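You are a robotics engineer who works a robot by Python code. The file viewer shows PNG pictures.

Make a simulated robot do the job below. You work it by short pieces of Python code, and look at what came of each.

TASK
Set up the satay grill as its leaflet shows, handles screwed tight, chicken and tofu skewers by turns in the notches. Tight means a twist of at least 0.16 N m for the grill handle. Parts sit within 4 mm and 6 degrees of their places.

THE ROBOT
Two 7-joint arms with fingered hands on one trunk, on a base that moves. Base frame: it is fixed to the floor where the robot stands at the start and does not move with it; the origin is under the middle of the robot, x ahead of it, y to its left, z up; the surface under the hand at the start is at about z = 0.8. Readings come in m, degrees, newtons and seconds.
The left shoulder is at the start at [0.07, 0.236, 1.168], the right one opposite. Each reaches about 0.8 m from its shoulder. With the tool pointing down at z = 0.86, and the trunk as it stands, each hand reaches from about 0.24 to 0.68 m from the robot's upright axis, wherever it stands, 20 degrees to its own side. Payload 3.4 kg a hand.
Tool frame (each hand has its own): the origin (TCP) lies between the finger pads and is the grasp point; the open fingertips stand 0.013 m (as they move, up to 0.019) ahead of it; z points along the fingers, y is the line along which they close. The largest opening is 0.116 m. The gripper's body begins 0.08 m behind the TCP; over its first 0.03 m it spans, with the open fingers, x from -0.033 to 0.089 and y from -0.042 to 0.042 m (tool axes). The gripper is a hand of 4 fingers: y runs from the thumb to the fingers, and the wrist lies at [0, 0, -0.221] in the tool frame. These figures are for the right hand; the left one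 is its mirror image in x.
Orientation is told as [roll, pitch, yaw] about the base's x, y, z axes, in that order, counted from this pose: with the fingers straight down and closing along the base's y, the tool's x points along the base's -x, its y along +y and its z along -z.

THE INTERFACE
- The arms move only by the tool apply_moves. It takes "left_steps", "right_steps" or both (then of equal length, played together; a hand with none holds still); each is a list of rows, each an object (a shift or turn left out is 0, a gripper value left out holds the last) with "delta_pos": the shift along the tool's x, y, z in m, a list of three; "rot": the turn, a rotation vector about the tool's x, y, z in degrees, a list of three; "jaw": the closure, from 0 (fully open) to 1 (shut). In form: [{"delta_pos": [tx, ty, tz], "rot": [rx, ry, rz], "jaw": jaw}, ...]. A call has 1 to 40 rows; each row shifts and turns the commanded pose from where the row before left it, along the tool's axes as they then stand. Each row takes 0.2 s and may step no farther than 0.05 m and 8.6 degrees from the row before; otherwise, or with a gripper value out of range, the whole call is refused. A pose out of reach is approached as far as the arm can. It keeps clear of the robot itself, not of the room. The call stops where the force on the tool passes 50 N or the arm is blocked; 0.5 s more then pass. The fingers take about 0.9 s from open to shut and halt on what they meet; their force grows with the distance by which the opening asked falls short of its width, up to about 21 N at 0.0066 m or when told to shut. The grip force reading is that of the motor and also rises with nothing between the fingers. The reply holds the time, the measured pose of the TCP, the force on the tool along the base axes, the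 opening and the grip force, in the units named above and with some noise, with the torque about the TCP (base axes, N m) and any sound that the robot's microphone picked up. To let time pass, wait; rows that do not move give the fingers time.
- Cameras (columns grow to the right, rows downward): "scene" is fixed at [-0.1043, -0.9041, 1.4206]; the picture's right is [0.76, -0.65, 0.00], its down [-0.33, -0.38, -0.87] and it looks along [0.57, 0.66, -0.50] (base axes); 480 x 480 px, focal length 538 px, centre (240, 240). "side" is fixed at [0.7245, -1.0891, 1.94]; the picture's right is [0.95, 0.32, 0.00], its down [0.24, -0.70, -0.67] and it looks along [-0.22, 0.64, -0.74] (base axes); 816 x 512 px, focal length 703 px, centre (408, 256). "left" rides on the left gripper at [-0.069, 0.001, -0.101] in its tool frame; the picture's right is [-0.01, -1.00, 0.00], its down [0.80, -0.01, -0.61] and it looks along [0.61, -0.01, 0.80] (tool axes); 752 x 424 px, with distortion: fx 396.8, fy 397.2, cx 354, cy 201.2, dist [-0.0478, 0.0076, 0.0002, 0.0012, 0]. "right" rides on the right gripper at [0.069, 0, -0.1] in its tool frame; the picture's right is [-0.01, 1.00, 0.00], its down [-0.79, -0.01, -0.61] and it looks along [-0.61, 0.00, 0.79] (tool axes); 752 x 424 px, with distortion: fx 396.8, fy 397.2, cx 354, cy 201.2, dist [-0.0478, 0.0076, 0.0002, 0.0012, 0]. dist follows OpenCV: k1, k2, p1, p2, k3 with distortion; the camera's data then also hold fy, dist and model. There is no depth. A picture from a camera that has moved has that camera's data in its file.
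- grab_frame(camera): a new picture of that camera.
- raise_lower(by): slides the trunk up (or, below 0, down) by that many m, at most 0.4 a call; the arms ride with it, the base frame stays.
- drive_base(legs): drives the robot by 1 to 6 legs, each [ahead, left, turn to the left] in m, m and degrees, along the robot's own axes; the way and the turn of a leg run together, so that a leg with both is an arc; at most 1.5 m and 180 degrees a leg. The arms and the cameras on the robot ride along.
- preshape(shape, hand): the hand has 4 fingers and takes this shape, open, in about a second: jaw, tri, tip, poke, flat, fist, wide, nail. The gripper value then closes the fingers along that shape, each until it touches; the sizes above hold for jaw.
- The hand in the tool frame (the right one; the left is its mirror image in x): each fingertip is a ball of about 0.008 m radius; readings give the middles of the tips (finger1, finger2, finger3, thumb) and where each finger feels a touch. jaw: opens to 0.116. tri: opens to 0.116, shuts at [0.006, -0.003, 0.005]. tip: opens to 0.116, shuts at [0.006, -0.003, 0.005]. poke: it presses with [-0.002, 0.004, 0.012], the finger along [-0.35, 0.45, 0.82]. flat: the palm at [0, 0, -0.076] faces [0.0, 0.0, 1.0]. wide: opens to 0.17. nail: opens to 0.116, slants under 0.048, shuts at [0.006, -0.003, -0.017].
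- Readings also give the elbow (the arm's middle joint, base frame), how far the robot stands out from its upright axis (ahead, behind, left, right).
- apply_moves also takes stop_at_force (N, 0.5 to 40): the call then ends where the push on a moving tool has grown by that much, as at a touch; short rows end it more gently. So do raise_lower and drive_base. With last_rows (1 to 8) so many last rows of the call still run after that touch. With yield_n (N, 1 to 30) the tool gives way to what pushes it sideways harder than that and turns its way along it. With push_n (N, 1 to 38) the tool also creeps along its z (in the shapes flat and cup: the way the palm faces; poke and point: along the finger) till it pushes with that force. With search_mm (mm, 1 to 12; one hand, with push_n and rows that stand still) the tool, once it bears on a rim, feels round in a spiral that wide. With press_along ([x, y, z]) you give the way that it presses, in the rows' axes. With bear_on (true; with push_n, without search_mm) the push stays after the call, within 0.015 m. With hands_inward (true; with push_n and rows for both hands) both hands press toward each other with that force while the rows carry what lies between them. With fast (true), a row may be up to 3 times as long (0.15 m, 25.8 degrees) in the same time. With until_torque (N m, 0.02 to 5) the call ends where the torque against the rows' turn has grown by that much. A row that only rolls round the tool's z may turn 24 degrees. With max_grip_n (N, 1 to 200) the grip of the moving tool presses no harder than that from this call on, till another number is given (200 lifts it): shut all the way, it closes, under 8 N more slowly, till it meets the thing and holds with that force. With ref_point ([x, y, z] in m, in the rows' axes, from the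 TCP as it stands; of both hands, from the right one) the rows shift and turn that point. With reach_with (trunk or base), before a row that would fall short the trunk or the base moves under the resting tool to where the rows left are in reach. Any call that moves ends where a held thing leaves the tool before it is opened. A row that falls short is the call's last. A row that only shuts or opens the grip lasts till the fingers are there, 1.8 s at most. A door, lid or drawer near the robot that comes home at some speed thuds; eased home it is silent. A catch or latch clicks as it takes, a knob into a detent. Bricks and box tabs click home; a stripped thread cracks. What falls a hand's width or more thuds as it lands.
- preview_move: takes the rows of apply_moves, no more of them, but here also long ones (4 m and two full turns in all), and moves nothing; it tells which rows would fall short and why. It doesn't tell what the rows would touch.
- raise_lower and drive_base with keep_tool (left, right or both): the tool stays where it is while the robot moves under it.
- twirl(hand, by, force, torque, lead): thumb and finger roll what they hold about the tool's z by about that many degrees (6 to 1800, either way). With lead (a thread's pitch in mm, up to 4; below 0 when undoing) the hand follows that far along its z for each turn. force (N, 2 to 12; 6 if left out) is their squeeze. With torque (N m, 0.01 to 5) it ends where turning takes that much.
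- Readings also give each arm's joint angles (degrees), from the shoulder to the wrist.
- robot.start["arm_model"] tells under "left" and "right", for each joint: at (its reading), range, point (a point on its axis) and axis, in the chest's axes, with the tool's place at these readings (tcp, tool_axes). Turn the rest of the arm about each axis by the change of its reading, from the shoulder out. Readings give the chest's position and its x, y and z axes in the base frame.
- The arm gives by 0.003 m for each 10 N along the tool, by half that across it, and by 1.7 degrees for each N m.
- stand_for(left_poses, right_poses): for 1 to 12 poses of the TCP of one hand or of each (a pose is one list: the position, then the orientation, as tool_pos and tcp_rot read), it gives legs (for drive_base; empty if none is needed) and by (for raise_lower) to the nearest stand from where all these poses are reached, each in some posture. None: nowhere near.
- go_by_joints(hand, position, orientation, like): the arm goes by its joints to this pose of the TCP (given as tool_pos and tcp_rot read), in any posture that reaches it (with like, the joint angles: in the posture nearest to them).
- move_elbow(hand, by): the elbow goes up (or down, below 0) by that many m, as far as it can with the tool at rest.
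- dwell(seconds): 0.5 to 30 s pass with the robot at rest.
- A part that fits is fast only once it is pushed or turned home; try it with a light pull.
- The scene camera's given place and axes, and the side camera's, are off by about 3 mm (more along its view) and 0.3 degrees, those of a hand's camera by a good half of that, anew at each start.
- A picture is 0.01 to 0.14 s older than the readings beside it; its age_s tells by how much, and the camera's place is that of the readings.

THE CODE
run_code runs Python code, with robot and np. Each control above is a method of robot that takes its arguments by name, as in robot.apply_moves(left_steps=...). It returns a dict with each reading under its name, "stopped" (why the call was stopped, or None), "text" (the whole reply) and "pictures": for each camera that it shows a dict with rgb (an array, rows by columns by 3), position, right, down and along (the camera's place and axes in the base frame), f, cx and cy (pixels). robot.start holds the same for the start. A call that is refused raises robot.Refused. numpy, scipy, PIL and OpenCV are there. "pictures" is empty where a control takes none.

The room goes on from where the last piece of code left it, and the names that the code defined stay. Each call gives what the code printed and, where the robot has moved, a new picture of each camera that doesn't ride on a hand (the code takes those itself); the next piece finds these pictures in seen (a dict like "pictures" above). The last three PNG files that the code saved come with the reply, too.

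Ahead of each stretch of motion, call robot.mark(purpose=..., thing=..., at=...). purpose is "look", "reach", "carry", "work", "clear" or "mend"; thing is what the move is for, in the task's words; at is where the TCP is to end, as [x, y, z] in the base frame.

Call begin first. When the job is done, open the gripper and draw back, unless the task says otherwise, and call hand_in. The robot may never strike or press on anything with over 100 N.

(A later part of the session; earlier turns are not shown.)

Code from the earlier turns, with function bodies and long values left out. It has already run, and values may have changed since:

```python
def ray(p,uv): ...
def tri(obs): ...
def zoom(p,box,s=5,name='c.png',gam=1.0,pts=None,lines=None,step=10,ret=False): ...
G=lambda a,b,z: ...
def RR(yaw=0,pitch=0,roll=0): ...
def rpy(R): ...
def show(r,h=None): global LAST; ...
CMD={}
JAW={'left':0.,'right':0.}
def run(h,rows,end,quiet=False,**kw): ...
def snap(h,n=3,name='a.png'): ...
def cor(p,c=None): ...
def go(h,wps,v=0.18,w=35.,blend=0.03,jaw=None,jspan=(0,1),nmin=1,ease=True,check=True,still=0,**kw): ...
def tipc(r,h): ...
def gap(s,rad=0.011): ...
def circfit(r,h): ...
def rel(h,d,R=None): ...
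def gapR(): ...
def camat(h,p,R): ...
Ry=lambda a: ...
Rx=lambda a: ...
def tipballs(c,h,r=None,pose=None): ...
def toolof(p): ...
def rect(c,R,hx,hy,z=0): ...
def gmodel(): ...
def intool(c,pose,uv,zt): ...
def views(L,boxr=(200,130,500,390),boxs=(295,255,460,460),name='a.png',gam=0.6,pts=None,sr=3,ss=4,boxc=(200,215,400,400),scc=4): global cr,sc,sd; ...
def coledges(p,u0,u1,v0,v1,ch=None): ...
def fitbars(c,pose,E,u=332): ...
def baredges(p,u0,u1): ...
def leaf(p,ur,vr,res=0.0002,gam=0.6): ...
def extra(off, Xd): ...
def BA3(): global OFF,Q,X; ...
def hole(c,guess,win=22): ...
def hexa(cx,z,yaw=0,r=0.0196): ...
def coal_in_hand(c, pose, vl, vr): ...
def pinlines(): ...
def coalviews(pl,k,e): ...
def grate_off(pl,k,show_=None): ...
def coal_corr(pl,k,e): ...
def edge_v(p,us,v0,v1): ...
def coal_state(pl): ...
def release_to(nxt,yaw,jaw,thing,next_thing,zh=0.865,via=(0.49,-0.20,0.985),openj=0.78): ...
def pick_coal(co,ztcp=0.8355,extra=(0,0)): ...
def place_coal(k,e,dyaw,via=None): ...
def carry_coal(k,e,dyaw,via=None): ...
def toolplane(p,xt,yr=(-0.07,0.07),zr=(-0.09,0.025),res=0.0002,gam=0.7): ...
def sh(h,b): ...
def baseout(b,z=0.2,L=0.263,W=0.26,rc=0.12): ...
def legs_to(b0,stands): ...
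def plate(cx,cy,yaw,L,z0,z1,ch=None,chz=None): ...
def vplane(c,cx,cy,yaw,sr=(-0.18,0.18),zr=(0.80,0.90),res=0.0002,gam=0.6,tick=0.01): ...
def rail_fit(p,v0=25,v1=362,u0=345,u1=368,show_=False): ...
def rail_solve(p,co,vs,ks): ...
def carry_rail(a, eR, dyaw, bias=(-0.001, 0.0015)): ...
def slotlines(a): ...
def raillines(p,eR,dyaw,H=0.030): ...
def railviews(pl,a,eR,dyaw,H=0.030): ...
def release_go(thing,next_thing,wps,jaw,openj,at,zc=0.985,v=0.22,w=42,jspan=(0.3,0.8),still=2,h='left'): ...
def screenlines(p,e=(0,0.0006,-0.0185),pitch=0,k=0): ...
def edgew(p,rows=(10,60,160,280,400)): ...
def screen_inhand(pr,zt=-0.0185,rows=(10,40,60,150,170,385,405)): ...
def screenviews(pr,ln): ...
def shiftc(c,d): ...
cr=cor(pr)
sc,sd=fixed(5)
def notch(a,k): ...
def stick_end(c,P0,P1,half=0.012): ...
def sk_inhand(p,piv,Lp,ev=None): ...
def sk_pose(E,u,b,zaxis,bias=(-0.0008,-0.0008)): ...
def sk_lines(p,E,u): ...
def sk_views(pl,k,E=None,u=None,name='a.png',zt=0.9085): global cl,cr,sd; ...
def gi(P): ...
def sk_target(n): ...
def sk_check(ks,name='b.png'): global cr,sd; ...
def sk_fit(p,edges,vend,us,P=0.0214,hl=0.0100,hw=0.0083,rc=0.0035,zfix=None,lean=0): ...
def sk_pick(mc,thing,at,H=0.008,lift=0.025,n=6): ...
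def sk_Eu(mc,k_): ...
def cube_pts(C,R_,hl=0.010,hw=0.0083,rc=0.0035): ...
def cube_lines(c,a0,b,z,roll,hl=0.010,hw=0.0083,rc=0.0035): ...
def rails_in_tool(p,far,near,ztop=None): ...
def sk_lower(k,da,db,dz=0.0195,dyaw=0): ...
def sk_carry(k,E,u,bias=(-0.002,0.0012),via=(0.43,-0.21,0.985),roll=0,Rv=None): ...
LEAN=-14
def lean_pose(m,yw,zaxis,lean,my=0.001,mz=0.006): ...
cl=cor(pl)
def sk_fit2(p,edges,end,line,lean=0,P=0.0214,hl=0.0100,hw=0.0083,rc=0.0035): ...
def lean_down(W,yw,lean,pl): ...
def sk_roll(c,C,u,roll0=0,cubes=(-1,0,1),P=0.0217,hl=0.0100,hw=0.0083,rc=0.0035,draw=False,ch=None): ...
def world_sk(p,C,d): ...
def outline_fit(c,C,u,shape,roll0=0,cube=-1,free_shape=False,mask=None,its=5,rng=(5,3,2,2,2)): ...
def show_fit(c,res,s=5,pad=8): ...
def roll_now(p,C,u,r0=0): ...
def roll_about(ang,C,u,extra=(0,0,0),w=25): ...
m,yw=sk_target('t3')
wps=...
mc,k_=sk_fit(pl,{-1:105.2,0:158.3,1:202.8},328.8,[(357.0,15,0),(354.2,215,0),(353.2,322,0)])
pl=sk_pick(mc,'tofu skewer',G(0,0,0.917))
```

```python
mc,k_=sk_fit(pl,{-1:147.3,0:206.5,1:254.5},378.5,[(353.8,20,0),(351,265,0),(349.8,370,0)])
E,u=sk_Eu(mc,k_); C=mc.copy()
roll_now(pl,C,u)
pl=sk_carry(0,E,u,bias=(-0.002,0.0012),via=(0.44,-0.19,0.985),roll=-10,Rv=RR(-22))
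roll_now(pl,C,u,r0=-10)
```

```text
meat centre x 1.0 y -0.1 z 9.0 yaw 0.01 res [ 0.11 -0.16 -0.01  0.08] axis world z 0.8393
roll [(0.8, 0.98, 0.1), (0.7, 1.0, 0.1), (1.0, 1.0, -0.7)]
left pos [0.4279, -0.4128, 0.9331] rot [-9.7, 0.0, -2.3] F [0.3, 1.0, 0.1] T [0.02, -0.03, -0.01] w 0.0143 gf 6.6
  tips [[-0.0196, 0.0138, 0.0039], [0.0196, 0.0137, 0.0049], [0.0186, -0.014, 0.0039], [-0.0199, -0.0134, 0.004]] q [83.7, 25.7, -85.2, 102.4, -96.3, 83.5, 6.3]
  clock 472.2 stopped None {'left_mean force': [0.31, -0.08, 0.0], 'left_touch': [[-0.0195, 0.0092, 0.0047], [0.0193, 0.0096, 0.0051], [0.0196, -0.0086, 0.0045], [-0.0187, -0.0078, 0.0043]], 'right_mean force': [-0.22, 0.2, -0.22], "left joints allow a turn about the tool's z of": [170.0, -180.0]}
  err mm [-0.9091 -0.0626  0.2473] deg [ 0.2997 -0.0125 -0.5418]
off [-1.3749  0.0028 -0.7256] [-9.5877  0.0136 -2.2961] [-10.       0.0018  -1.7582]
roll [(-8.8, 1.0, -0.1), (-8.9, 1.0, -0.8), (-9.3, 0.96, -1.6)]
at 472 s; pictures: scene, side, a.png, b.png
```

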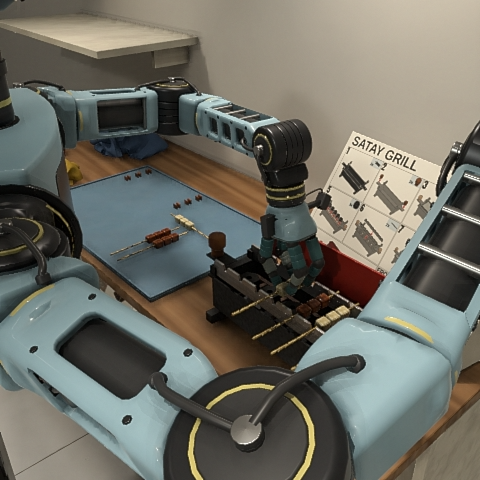

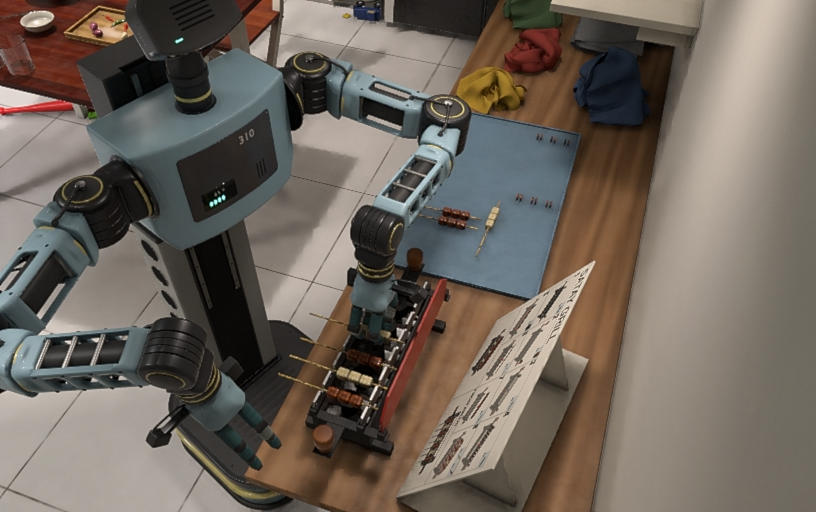

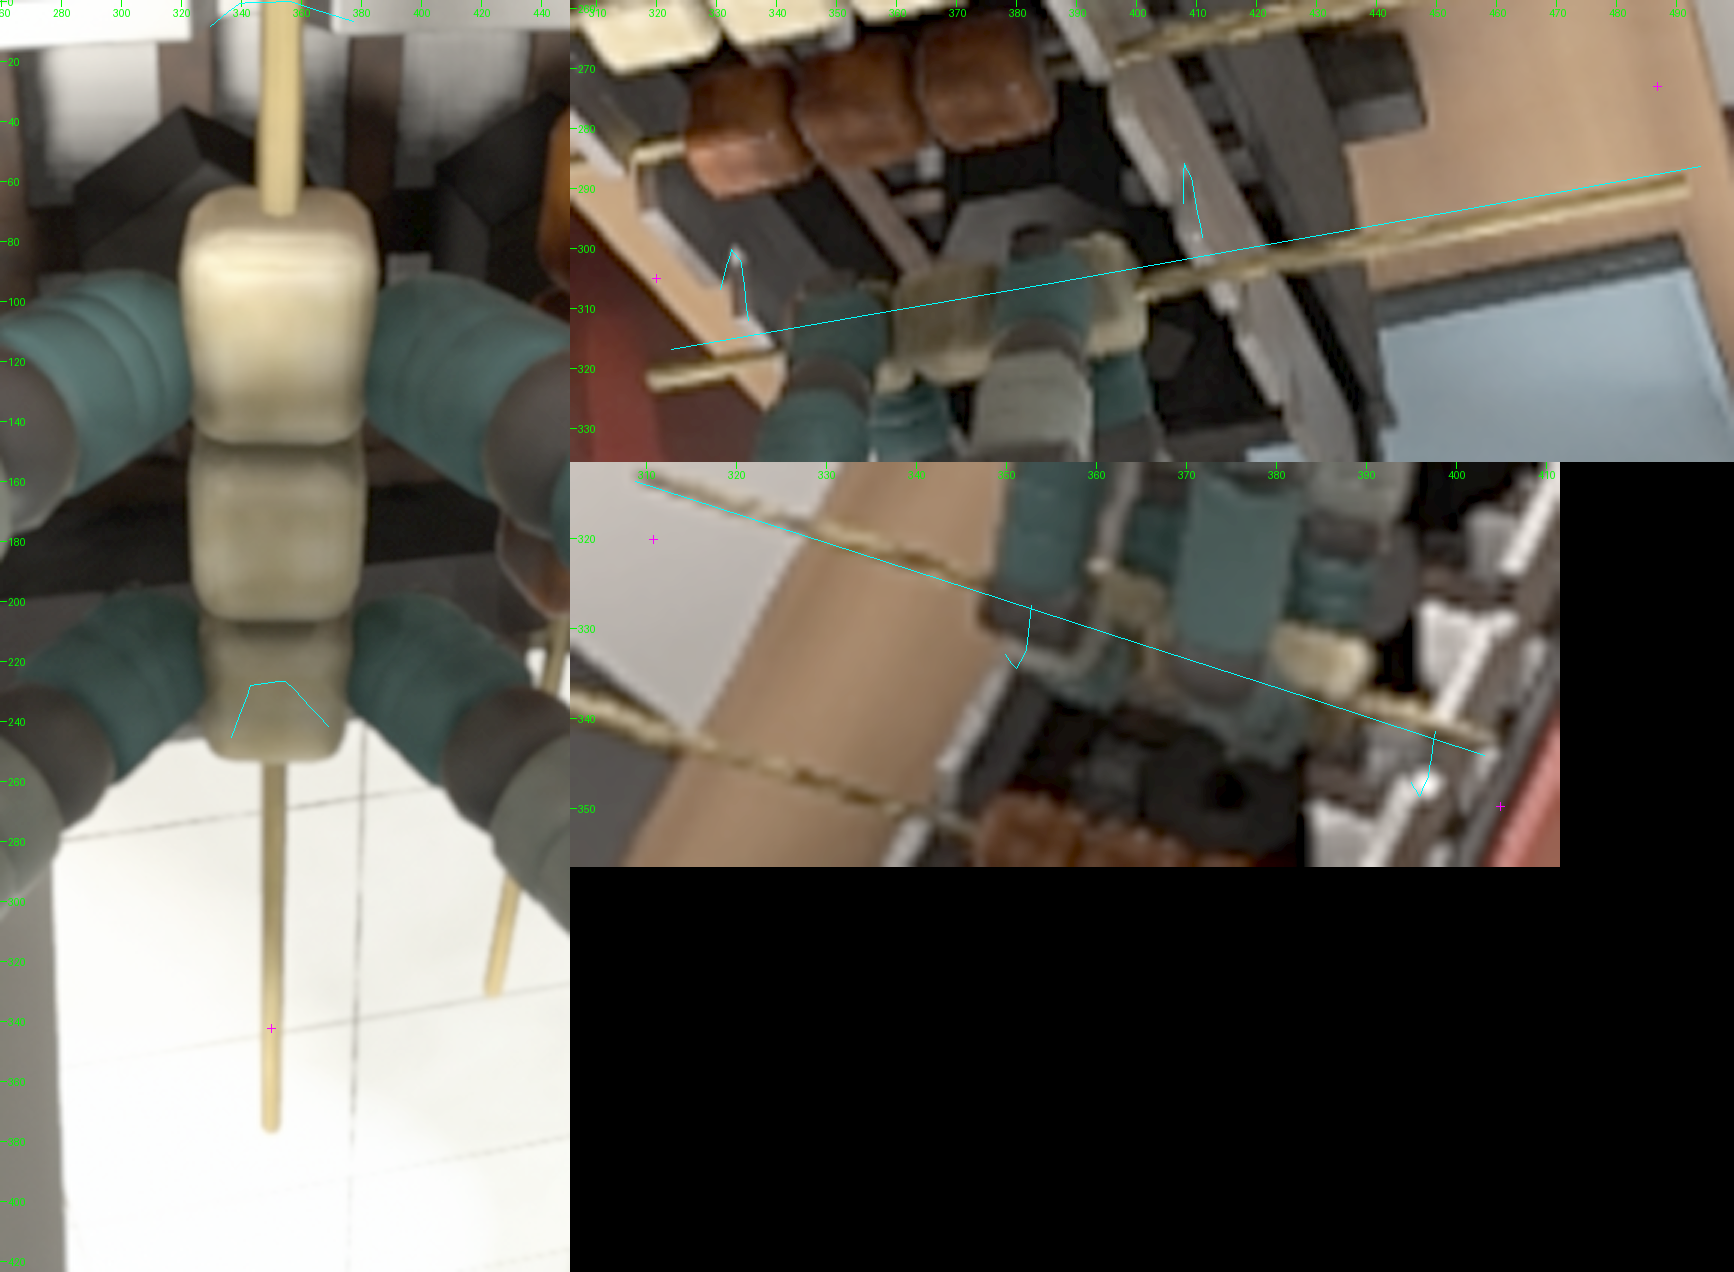

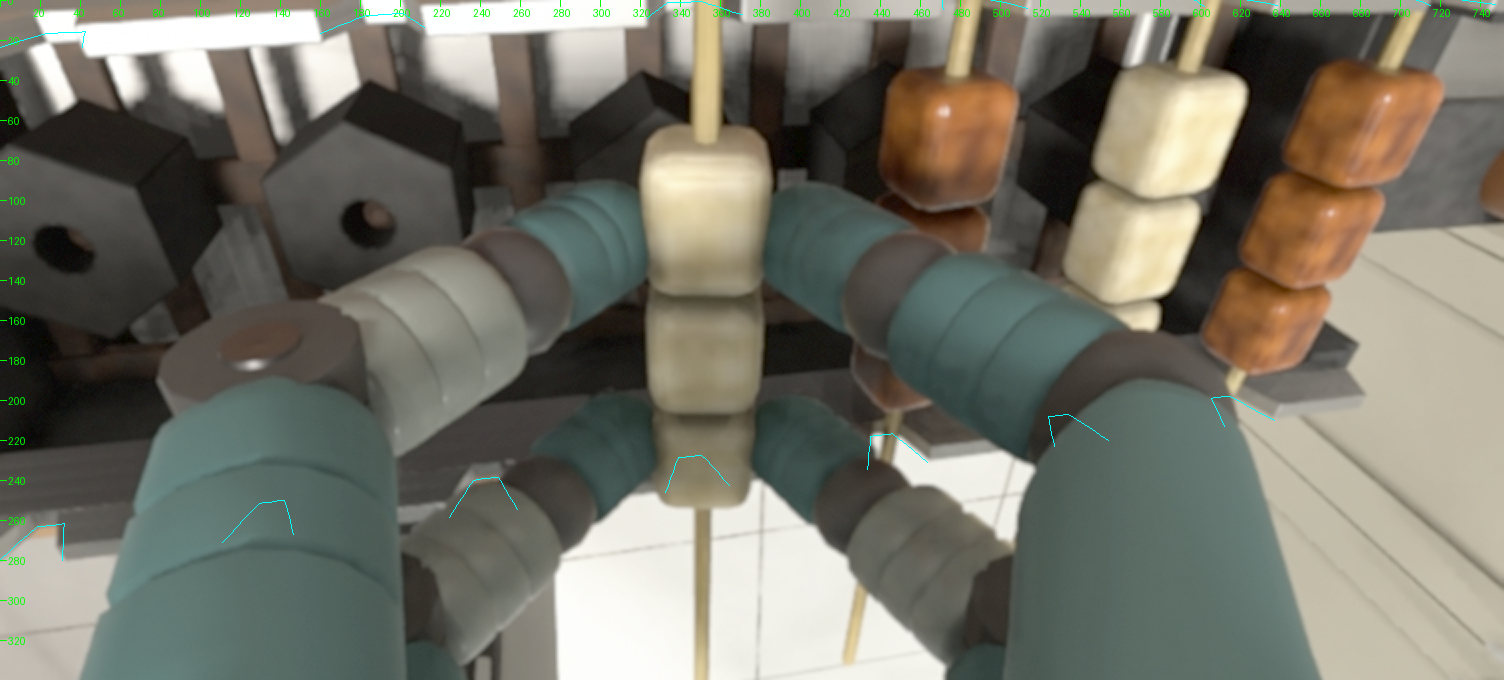

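```python
for a,b in [((319.3,322),(404,342.3)),((491.7,289.7),(310,313.3))]:
    try:
        P=tri([(cr,a),(sd,b)]); print(P, gi(P[0] if isinstance(P,tuple) else P))
    except Exception as e: print(e)
pt,Rt=toolof(pl); print(gi(pt+Rt@E),gi(pt+Rt@(E-0.185*u)))
# left-camera plane through the stick and the right-camera plane
def stick3(cl_,Lp,cr_,Rp_):
    r_=ray(cl_,Lp); n=np.cross(r_[0],r_[1]); n/=np.linalg.norm(n); out=[]
    for d in ray(cr_,Rp_):
        t=((cl_['position']-cr_['position'])@n)/(d@n); out.append(gi(cr_['position']+t*d))
    return out
for s in [(0.001,-0.001,0.003),(0.001,0.0008,0.003)]:
    print(stick3(shiftc(cl,s),[(353.8,20),(350,370)],cr,[(319.3,322),(491.7,289.7)]))
```

```text
(array([ 0.4882, -0.4179,  0.9301]), [array([0.6, 0.5]), array([0.2, 0.4])]) [ 58.5  -0.5 930.1]
(array([ 0.3041, -0.4101,  0.9268]), [array([-0., -0.]), array([-0., -0.])]) [-125.7    1.6  926.8]
[-128.7    2.3  923.3] [ 56.3   0.6 923.3]
[array([ 59.5,   0.1, 929.1]), array([-125.7,    1.4,  926.9])]
[array([ 60.3,   1.8, 928.2]), array([-125.8,    3. ,  926. ])]
at 472 s; pictures: none, as the robot has not moved
```

```python
pl=sk_lower(0,0.0005,-0.0005,0.0215,dyaw=0.4)
roll_now(pl,C,u,r0=-10)
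```

```text
left pos [0.4288, -0.4123, 0.9134] rot [-9.6, 0.1, -1.7] F [-0.1, -0.2, 0.6] T [0.02, 0.0, 0.01] w 0.0148 gf 5.4
  tips [[-0.0196, 0.0138, 0.0039], [0.0196, 0.0146, 0.0044], [0.0186, -0.014, 0.0039], [-0.0199, -0.0134, 0.004]] q [82.0, 25.5, -86.6, 101.7, -98.2, 81.8, 6.4]
  clock 474.5 stopped stopped in row 8 (left hand): the force on the tool changed by as much as was asked; the commanded pose now lies on the row's line, as far along as the tool got {'left_touch': [[-0.0196, 0.0078, 0.0037], [0.0197, 0.0078, 0.0043], [0.019, -0.0095, 0.0037], [-0.0196, -0.0089, 0.0032]], "left joints allow a turn about the tool's z of": [170.0, -170.0], 'stopped in row 8 (left hand)': "the force on the tool changed by as much as was asked; the commanded pose now lies on the row's line, as far along as the tool got"}
  text: ["left joints allow a turn about the tool's z of: [170.0, -170.0]", "stopped in row 8 (left hand): the force on the tool changed by as much as was asked; the commanded pose now lies on the row's line, as far along as the tool got"]
[ 0.4292 -0.4139  0.9135] [-9.624   0.1695 -1.9301]
roll [(-9.2, 1.0, -0.0), (-8.9, 1.0, -0.7), (-9.3, 1.0, -0.6)]
at 475 s; pictures: scene, side, a.png
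```

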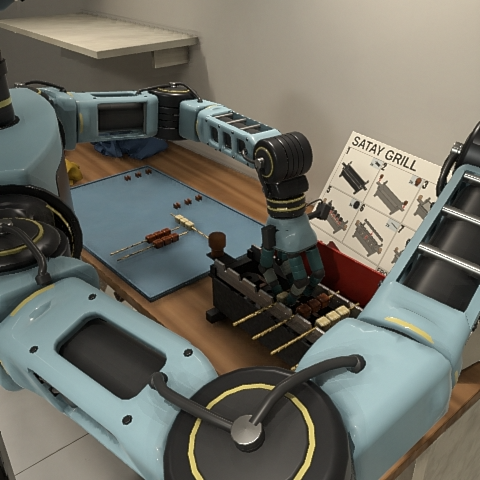

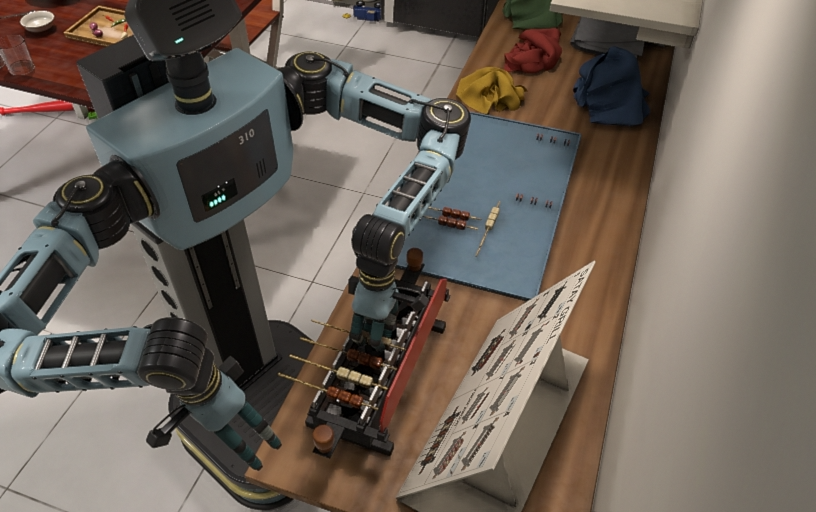

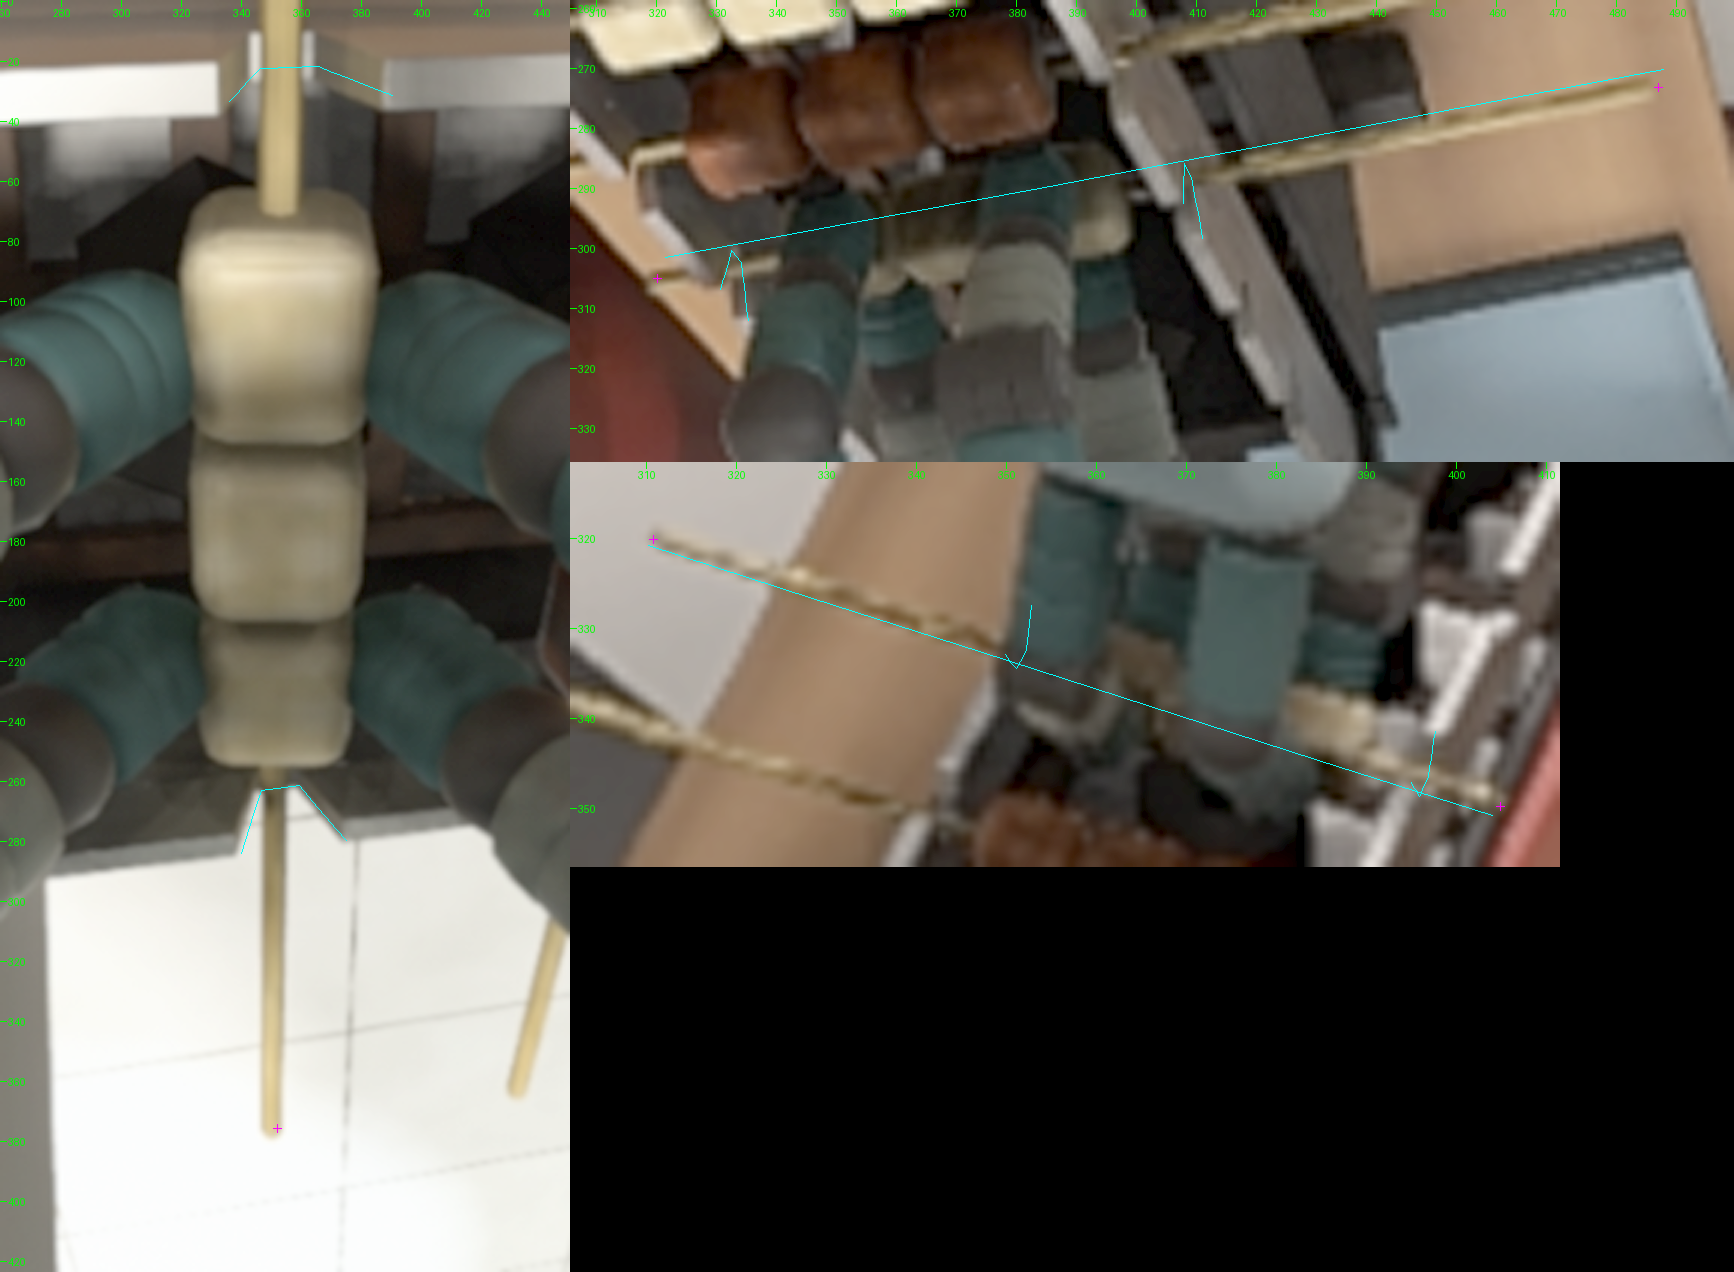

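```python
pt,Rt=toolof(pl); CMD['left']=(pt,CMD['left'][1])
robot.mark(purpose='clear',thing='tofu skewer',at=[float(pt[0]),float(pt[1])+0.01,0.97])
r=robot.apply_moves(left_steps=[{'jaw':0.83}]); JAW['left']=0.83; show(r,'left')
p2=snap('left',n=5,name=None)
roll_now(p2,C,u,r0=-10); roll_now(p2,C,u,r0=0)
zoom(cor(p2),(260,0,560,424),3,name='a.png',gam=0.7,step=20)
```

```text
left pos [0.4292, -0.4131, 0.914] rot [-9.6, 0.1, -1.7] F [0.5, 0.3, -0.7] T [-0.01, -0.02, 0.03] w 0.0198 gf 0.0
  tips [[-0.0192, 0.0161, 0.005], [0.0186, 0.0171, 0.0053], [0.0186, -0.017, 0.0055], [-0.0189, -0.0177, 0.0036]] q [81.9, 25.6, -86.7, 101.9, -98.3, 81.7, 6.6]
  clock 475.8 stopped None {'left_mean force': [-0.06, -0.08, 0.23], 'right_mean force': [-0.17, 0.06, -0.22], "left joints allow a turn about the tool's z of": [170.0, -170.0]}
roll [(-8.4, 1.0, -0.9), (-8.6, 1.0, -0.7), (-9.0, 0.97, -0.6)]
roll [(-8.7, 1.0, -0.9), (-8.5, 1.0, -0.7), (-9.0, 0.97, -0.6)]
at 476 s; pictures: scene, side, a.png
```

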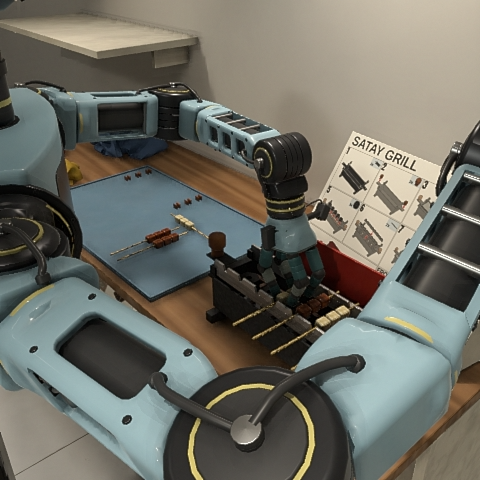

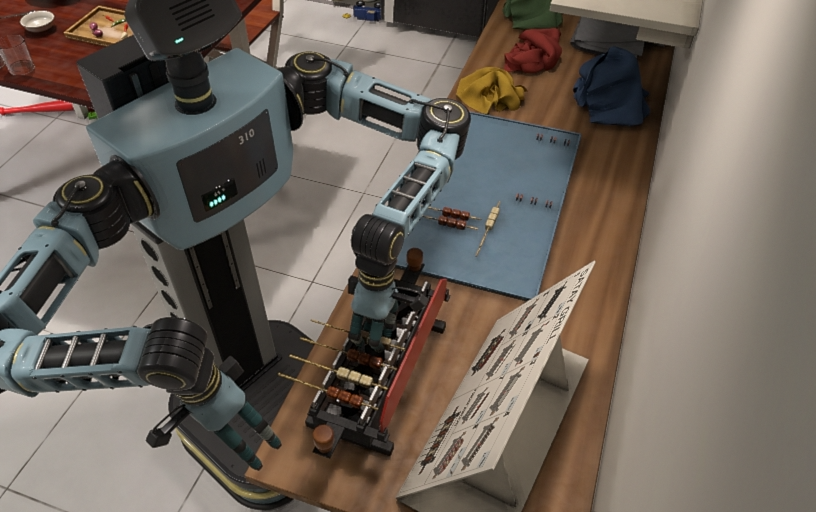

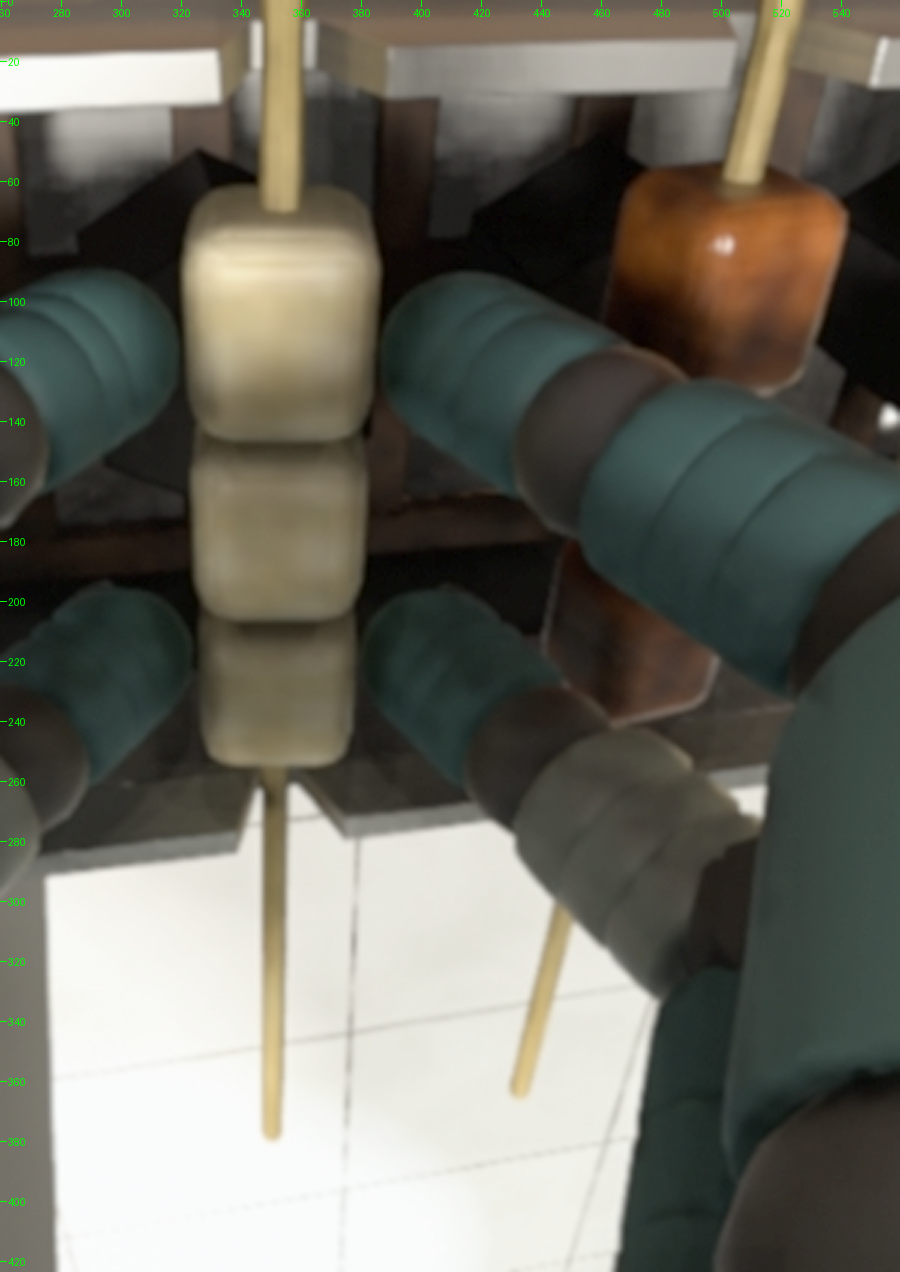

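```python
m,yw=sk_target('c2'); m=np.array([0.4535,0.0346]); print(m,yw,LEAN)
pg,Rl=lean_pose(m,yw,0.815,LEAN)
pt=CMD['left'][0]
hov=pg+[0,0,0.03]
wps=[((pt[0],pt[1]+0.009,0.968),None),((0.435,-0.21,0.978),Rl),((hov[0],hov[1]-0.02,0.92),Rl),(hov,Rl)]
robot.mark(purpose='reach',thing='chicken skewer',at=[float(a) for a in pg])
r=go('left',wps,v=0.2,w=42,blend=0.035,jaw=0.835,jspan=(0.3,0.8),still=2)
pl=snap('left',n=5,name='b.png'); print(toolof(pl)[0],rpy(toolof(pl)[1]))
zoom(cor(pl),(280,0,500,424),4,name='a.png',gam=0.8,step=10)
```

```text
[0.4535 0.0346] 0.39089988124393826 -14
left pos [0.4512, 0.036, 0.8536] rot [-14.2, 0.1, 0.5] F [-0.2, -0.8, -0.7] T [-0.01, 0.01, 0.01] w 0.0202 gf 0.1
  tips [[-0.0192, 0.0161, 0.005], [0.0194, 0.0184, 0.0051], [0.0184, -0.0173, 0.0047], [-0.0189, -0.0177, 0.0036]] q [71.9, 113.0, -95.0, 121.9, -81.9, 60.8, -63.6]
  clock 480.3 stopped None {'left_mean force': [0.04, 0.06, -0.2], 'right_mean force': [0.07, 0.2, -0.25], "left joints allow a turn about the tool's z of": [110.0, -230.0]}
  err mm [-2.2858 -0.6886 -1.7663] deg [-0.2008  0.0984  0.1093]
[0.4505 0.036  0.8529] [-14.2184   0.101    0.5195]
at 480 s; pictures: scene, side, b.png, a.png
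```

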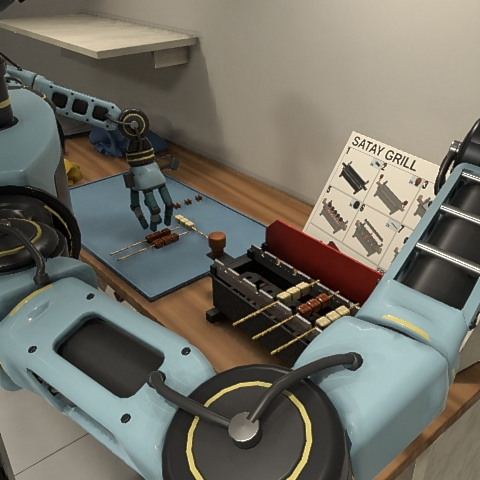

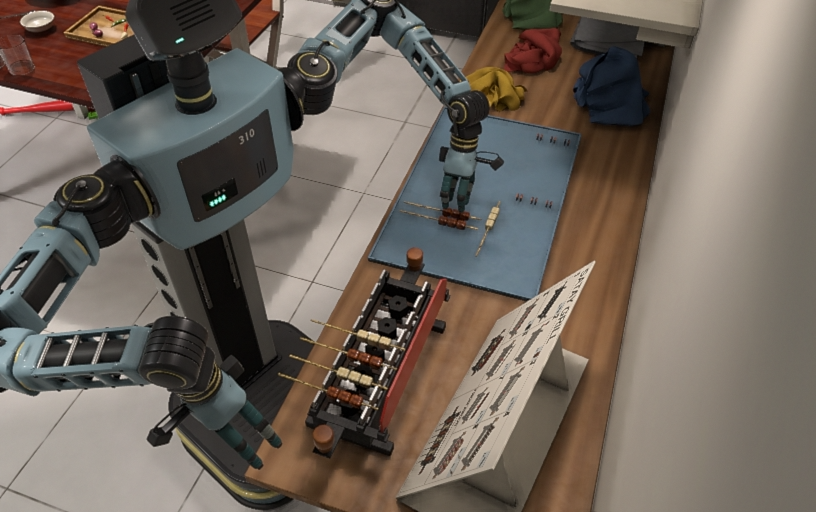

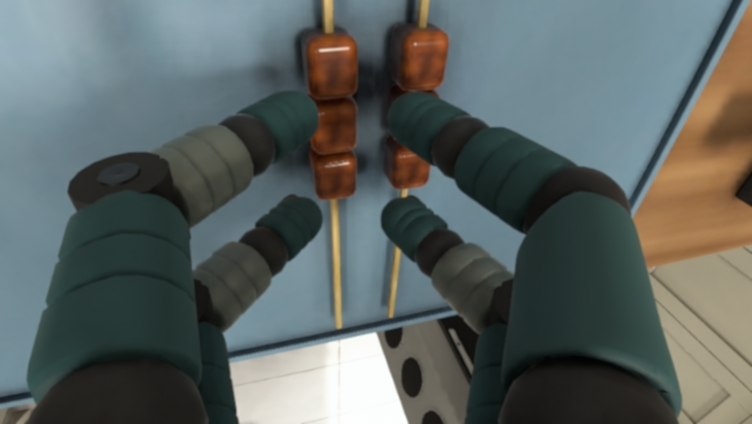

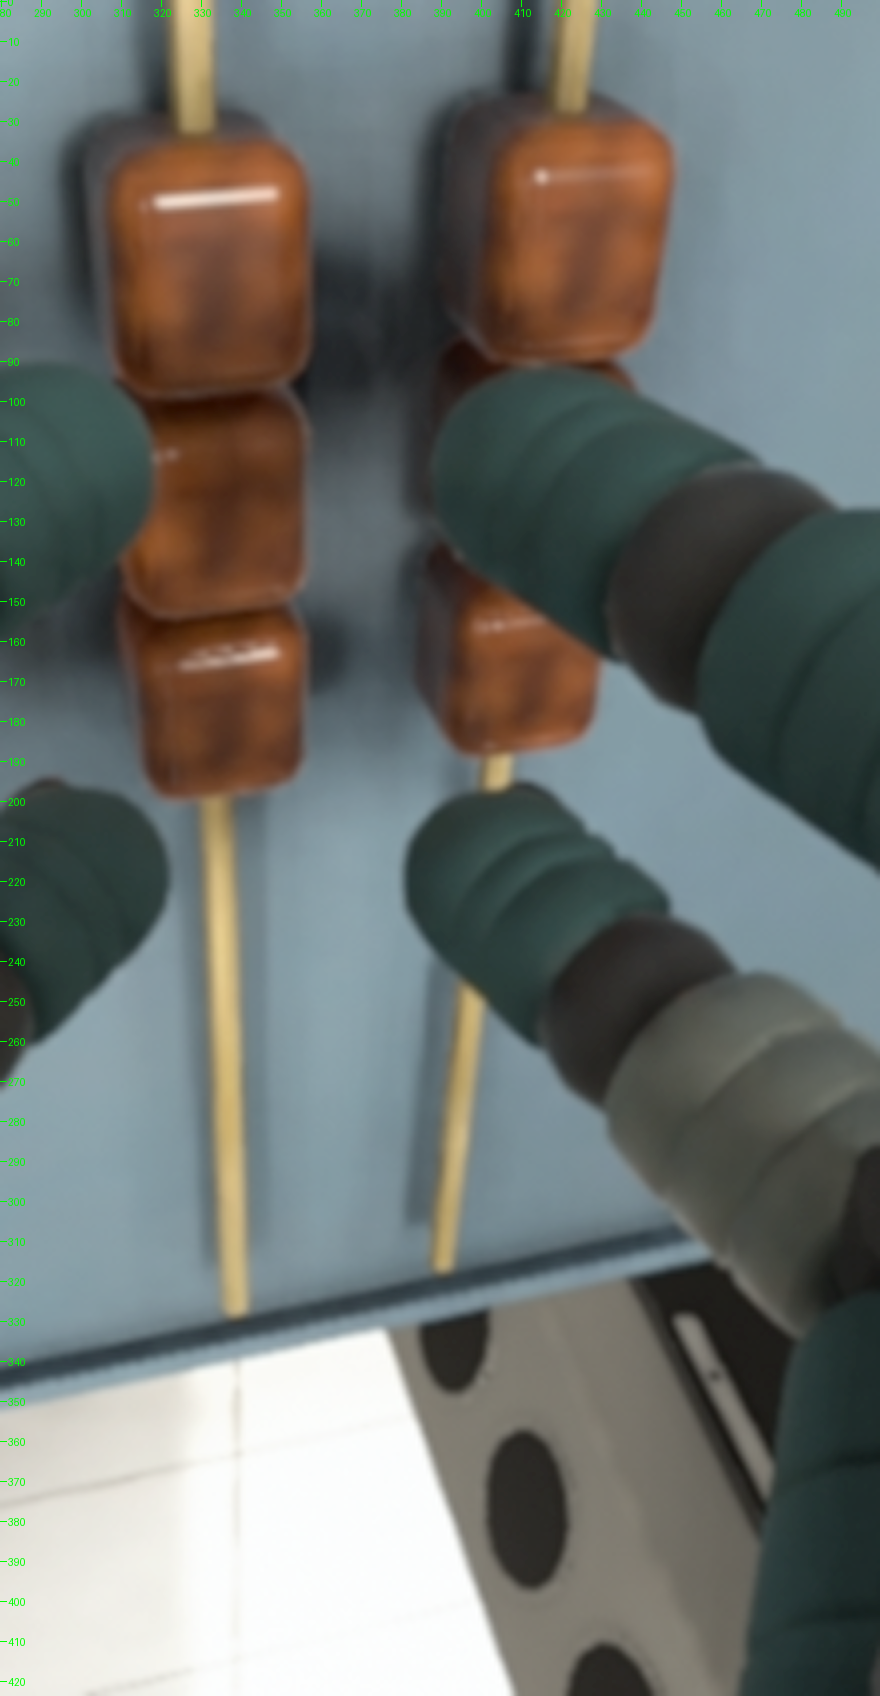

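```python
C,d,W=sk_fit2(pl,{-1:(333,98.2),0:(335,152.6),1:(336,198.4)},(338.5,328.8),[(327.7,12),(333.8,210),(336.3,280)],lean=LEAN)
C3,d3,W3=sk_fit2(pl,{-1:(420,90),1:(408,187.8)},(390,318),[(422.8,12),(403.7,193),(394,280)],lean=LEAN)
```

```text
centre (upright) [-2.5 -1.3 37.2] yaw -0.54 res [-0.38  0.07  0.66 -0.47] world [0.4529 0.0345 0.8157] upright check [-0.2  0.1  0.5]
centre (upright) [ -2.8 -33.1  37.1] yaw -0.03 res [-0.37  0.73 -0.5 ] world [0.4535 0.0028 0.8159] upright check [-0.2  0.1  0.5]
at 480 s; pictures: none, as the robot has not moved
```

```python
W[2]=0.8152
p=lean_down(W,yw,LEAN,pl)
zoom(cor(p),(260,0,520,424),3,name='a.png',gam=0.8,step=10)
```

```text
move [  2.4399   0.6425 -27.2968]
left pos [0.4535, 0.037, 0.839] rot [-14.2, 0.2, 0.5] F [0.3, -0.5, 0.6] T [0.0, 0.01, 0.01] w 0.0202 gf 0.1
  tips [[-0.0192, 0.0161, 0.005], [0.0194, 0.0184, 0.0051], [0.0184, -0.0173, 0.0047], [-0.0189, -0.0177, 0.0036]] q [71.0, 111.6, -96.5, 120.5, -82.5, 58.5, -63.9]
  clock 481.4 stopped None {"left joints allow a turn about the tool's z of": [100.0, -230.0]}
  err mm [-2.4257 -0.3311 -2.0695] deg [-0.2015  0.1984  0.1094]
left pos [0.4549, 0.0378, 0.8271] rot [-14.4, 0.0, 0.6] F [0.1, -0.2, 0.2] T [0.03, -0.01, -0.02] w 0.0202 gf 0.0
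  tips [[-0.0192, 0.0161, 0.005], [0.0194, 0.0184, 0.0051], [0.0184, -0.0173, 0.0047], [-0.0189, -0.0177, 0.0036]] q [69.9, 110.2, -98.0, 119.4, -83.1, 56.2, -64.1]
  clock 482.5 stopped None {"left joints allow a turn about the tool's z of": [100.0, -230.0]}
  err mm [-1.0257  0.4689 -0.9695] deg [-0.4    -0.0035  0.2091]
[-0.0002  0.0006 -0.0002]
at 483 s; pictures: scene, side, a.png
```

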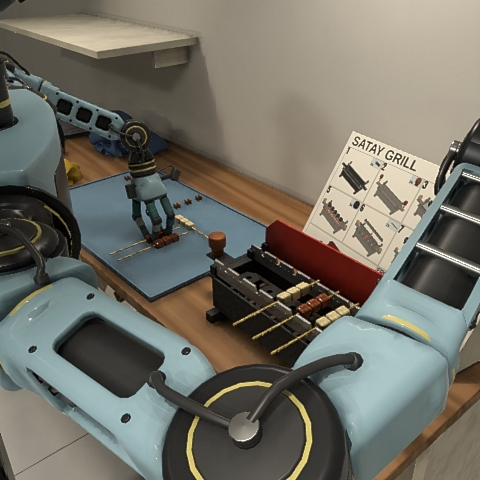

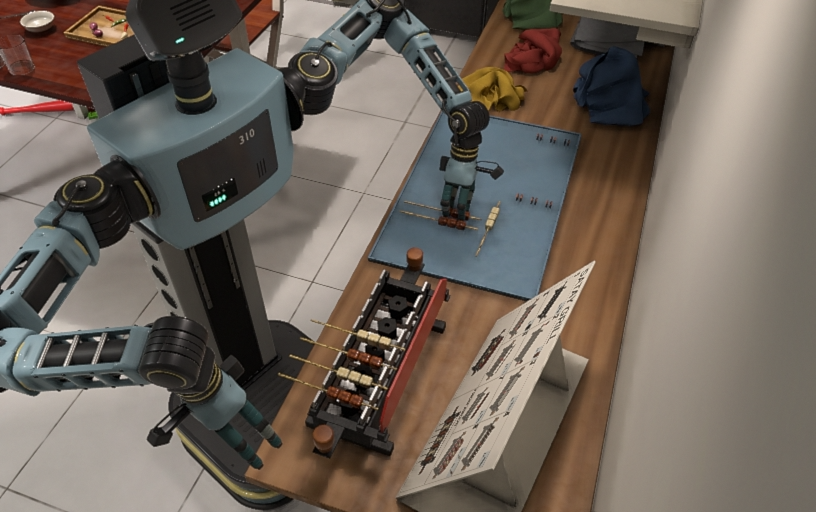

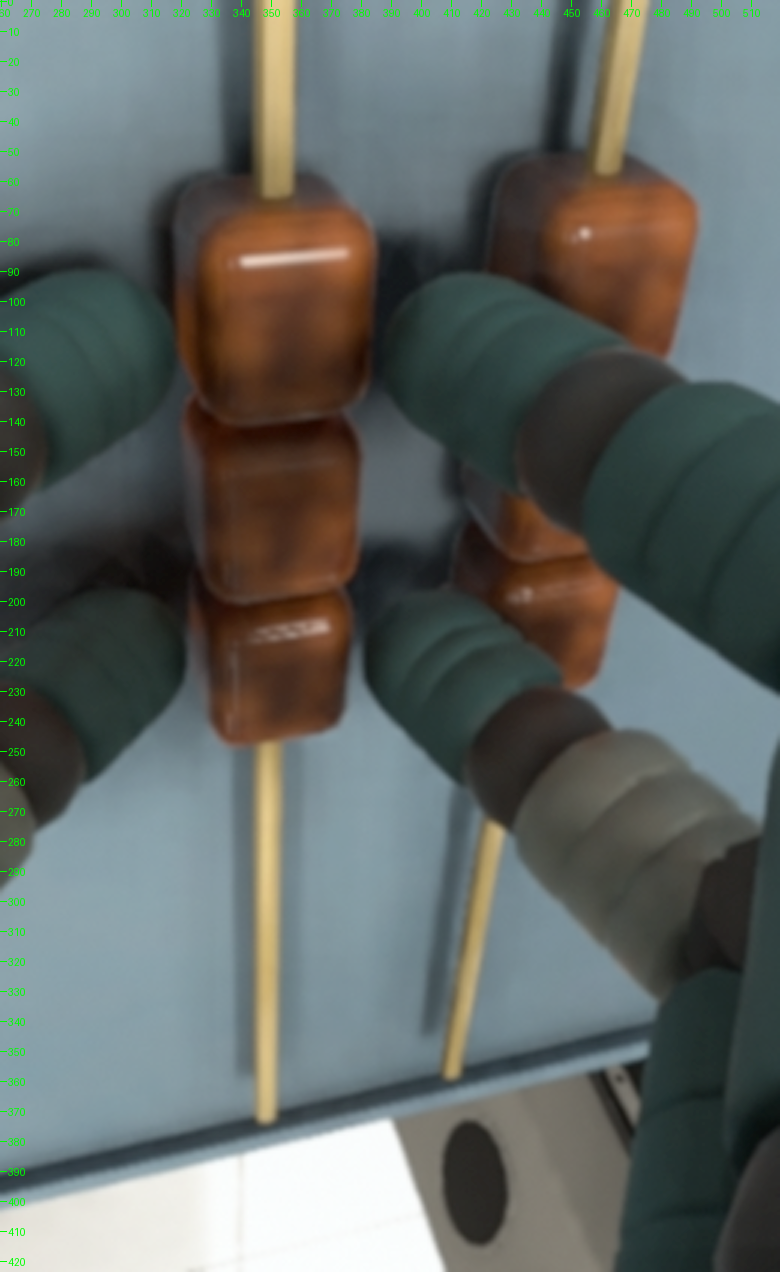

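```python
r=run('left',[{'jaw':1.0}]*3,CMD['left'],max_grip_n=6)
robot.mark(purpose='carry',thing='chicken skewer',at=[float(a) for a in G(0,0.042,0.917)])
r=go('left',[rel('left',(0,0.001,0.028))],v=0.06,still=1)
pl=snap('left',n=5,name=None); print(toolof(pl)[0]); zoom(cor(pl),(260,0,450,424),3,name='a.png',gam=0.8,step=10)
```

```text
left pos [0.4549, 0.0376, 0.827] rot [-14.3, 0.1, 0.7] F [0.6, 0.1, -0.4] T [0.01, -0.03, 0.03] w 0.0172 gf 5.6
  tips [[-0.0189, 0.0134, 0.0036], [0.0193, 0.0155, 0.0053], [0.0182, -0.0141, 0.005], [-0.0185, -0.0147, 0.0038]] q [69.9, 110.2, -98.0, 119.4, -83.2, 56.1, -64.0]
  clock 483.5 stopped None {'left_mean force': [-0.1, 0.07, 0.12], 'left_touch': [[-0.0189, 0.0081, 0.0048], [0.0193, 0.0089, 0.0053], [0.0194, -0.0091, 0.0029], [-0.0189, -0.0087, 0.0032]], 'right_mean force': [-0.05, -0.18, -0.21], "left joints allow a turn about the tool's z of": [100.0, -230.0]}
  err mm [-1.0257  0.2689 -1.0695] deg [-0.3009  0.0971  0.3094]
left pos [0.4535, 0.0362, 0.854] rot [-14.3, 0.0, 0.7] F [0.5, -0.3, -1.2] T [-0.02, 0.03, -0.02] w 0.017 gf 6.6
  tips [[-0.0189, 0.0134, 0.0036], [0.0193, 0.0155, 0.0053], [0.0182, -0.0141, 0.005], [-0.0185, -0.0147, 0.0038]] q [70.8, 112.9, -93.8, 121.6, -81.3, 60.7, -63.8]
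  clock 485.0 stopped None {'left_touch': [[-0.0178, 0.0081, 0.0049], [0.0193, 0.0092, 0.0056], [0.0177, -0.0095, 0.0031], [-0.0182, -0.0096, 0.0032]], "left joints allow a turn about the tool's z of": [100.0, -230.0]}
  err mm [-2.4257 -2.1311 -2.0695] deg [-0.3    -0.0029  0.3091]
[0.4532 0.0368 0.8542]
at 485 s; pictures: scene, side, a.png
```

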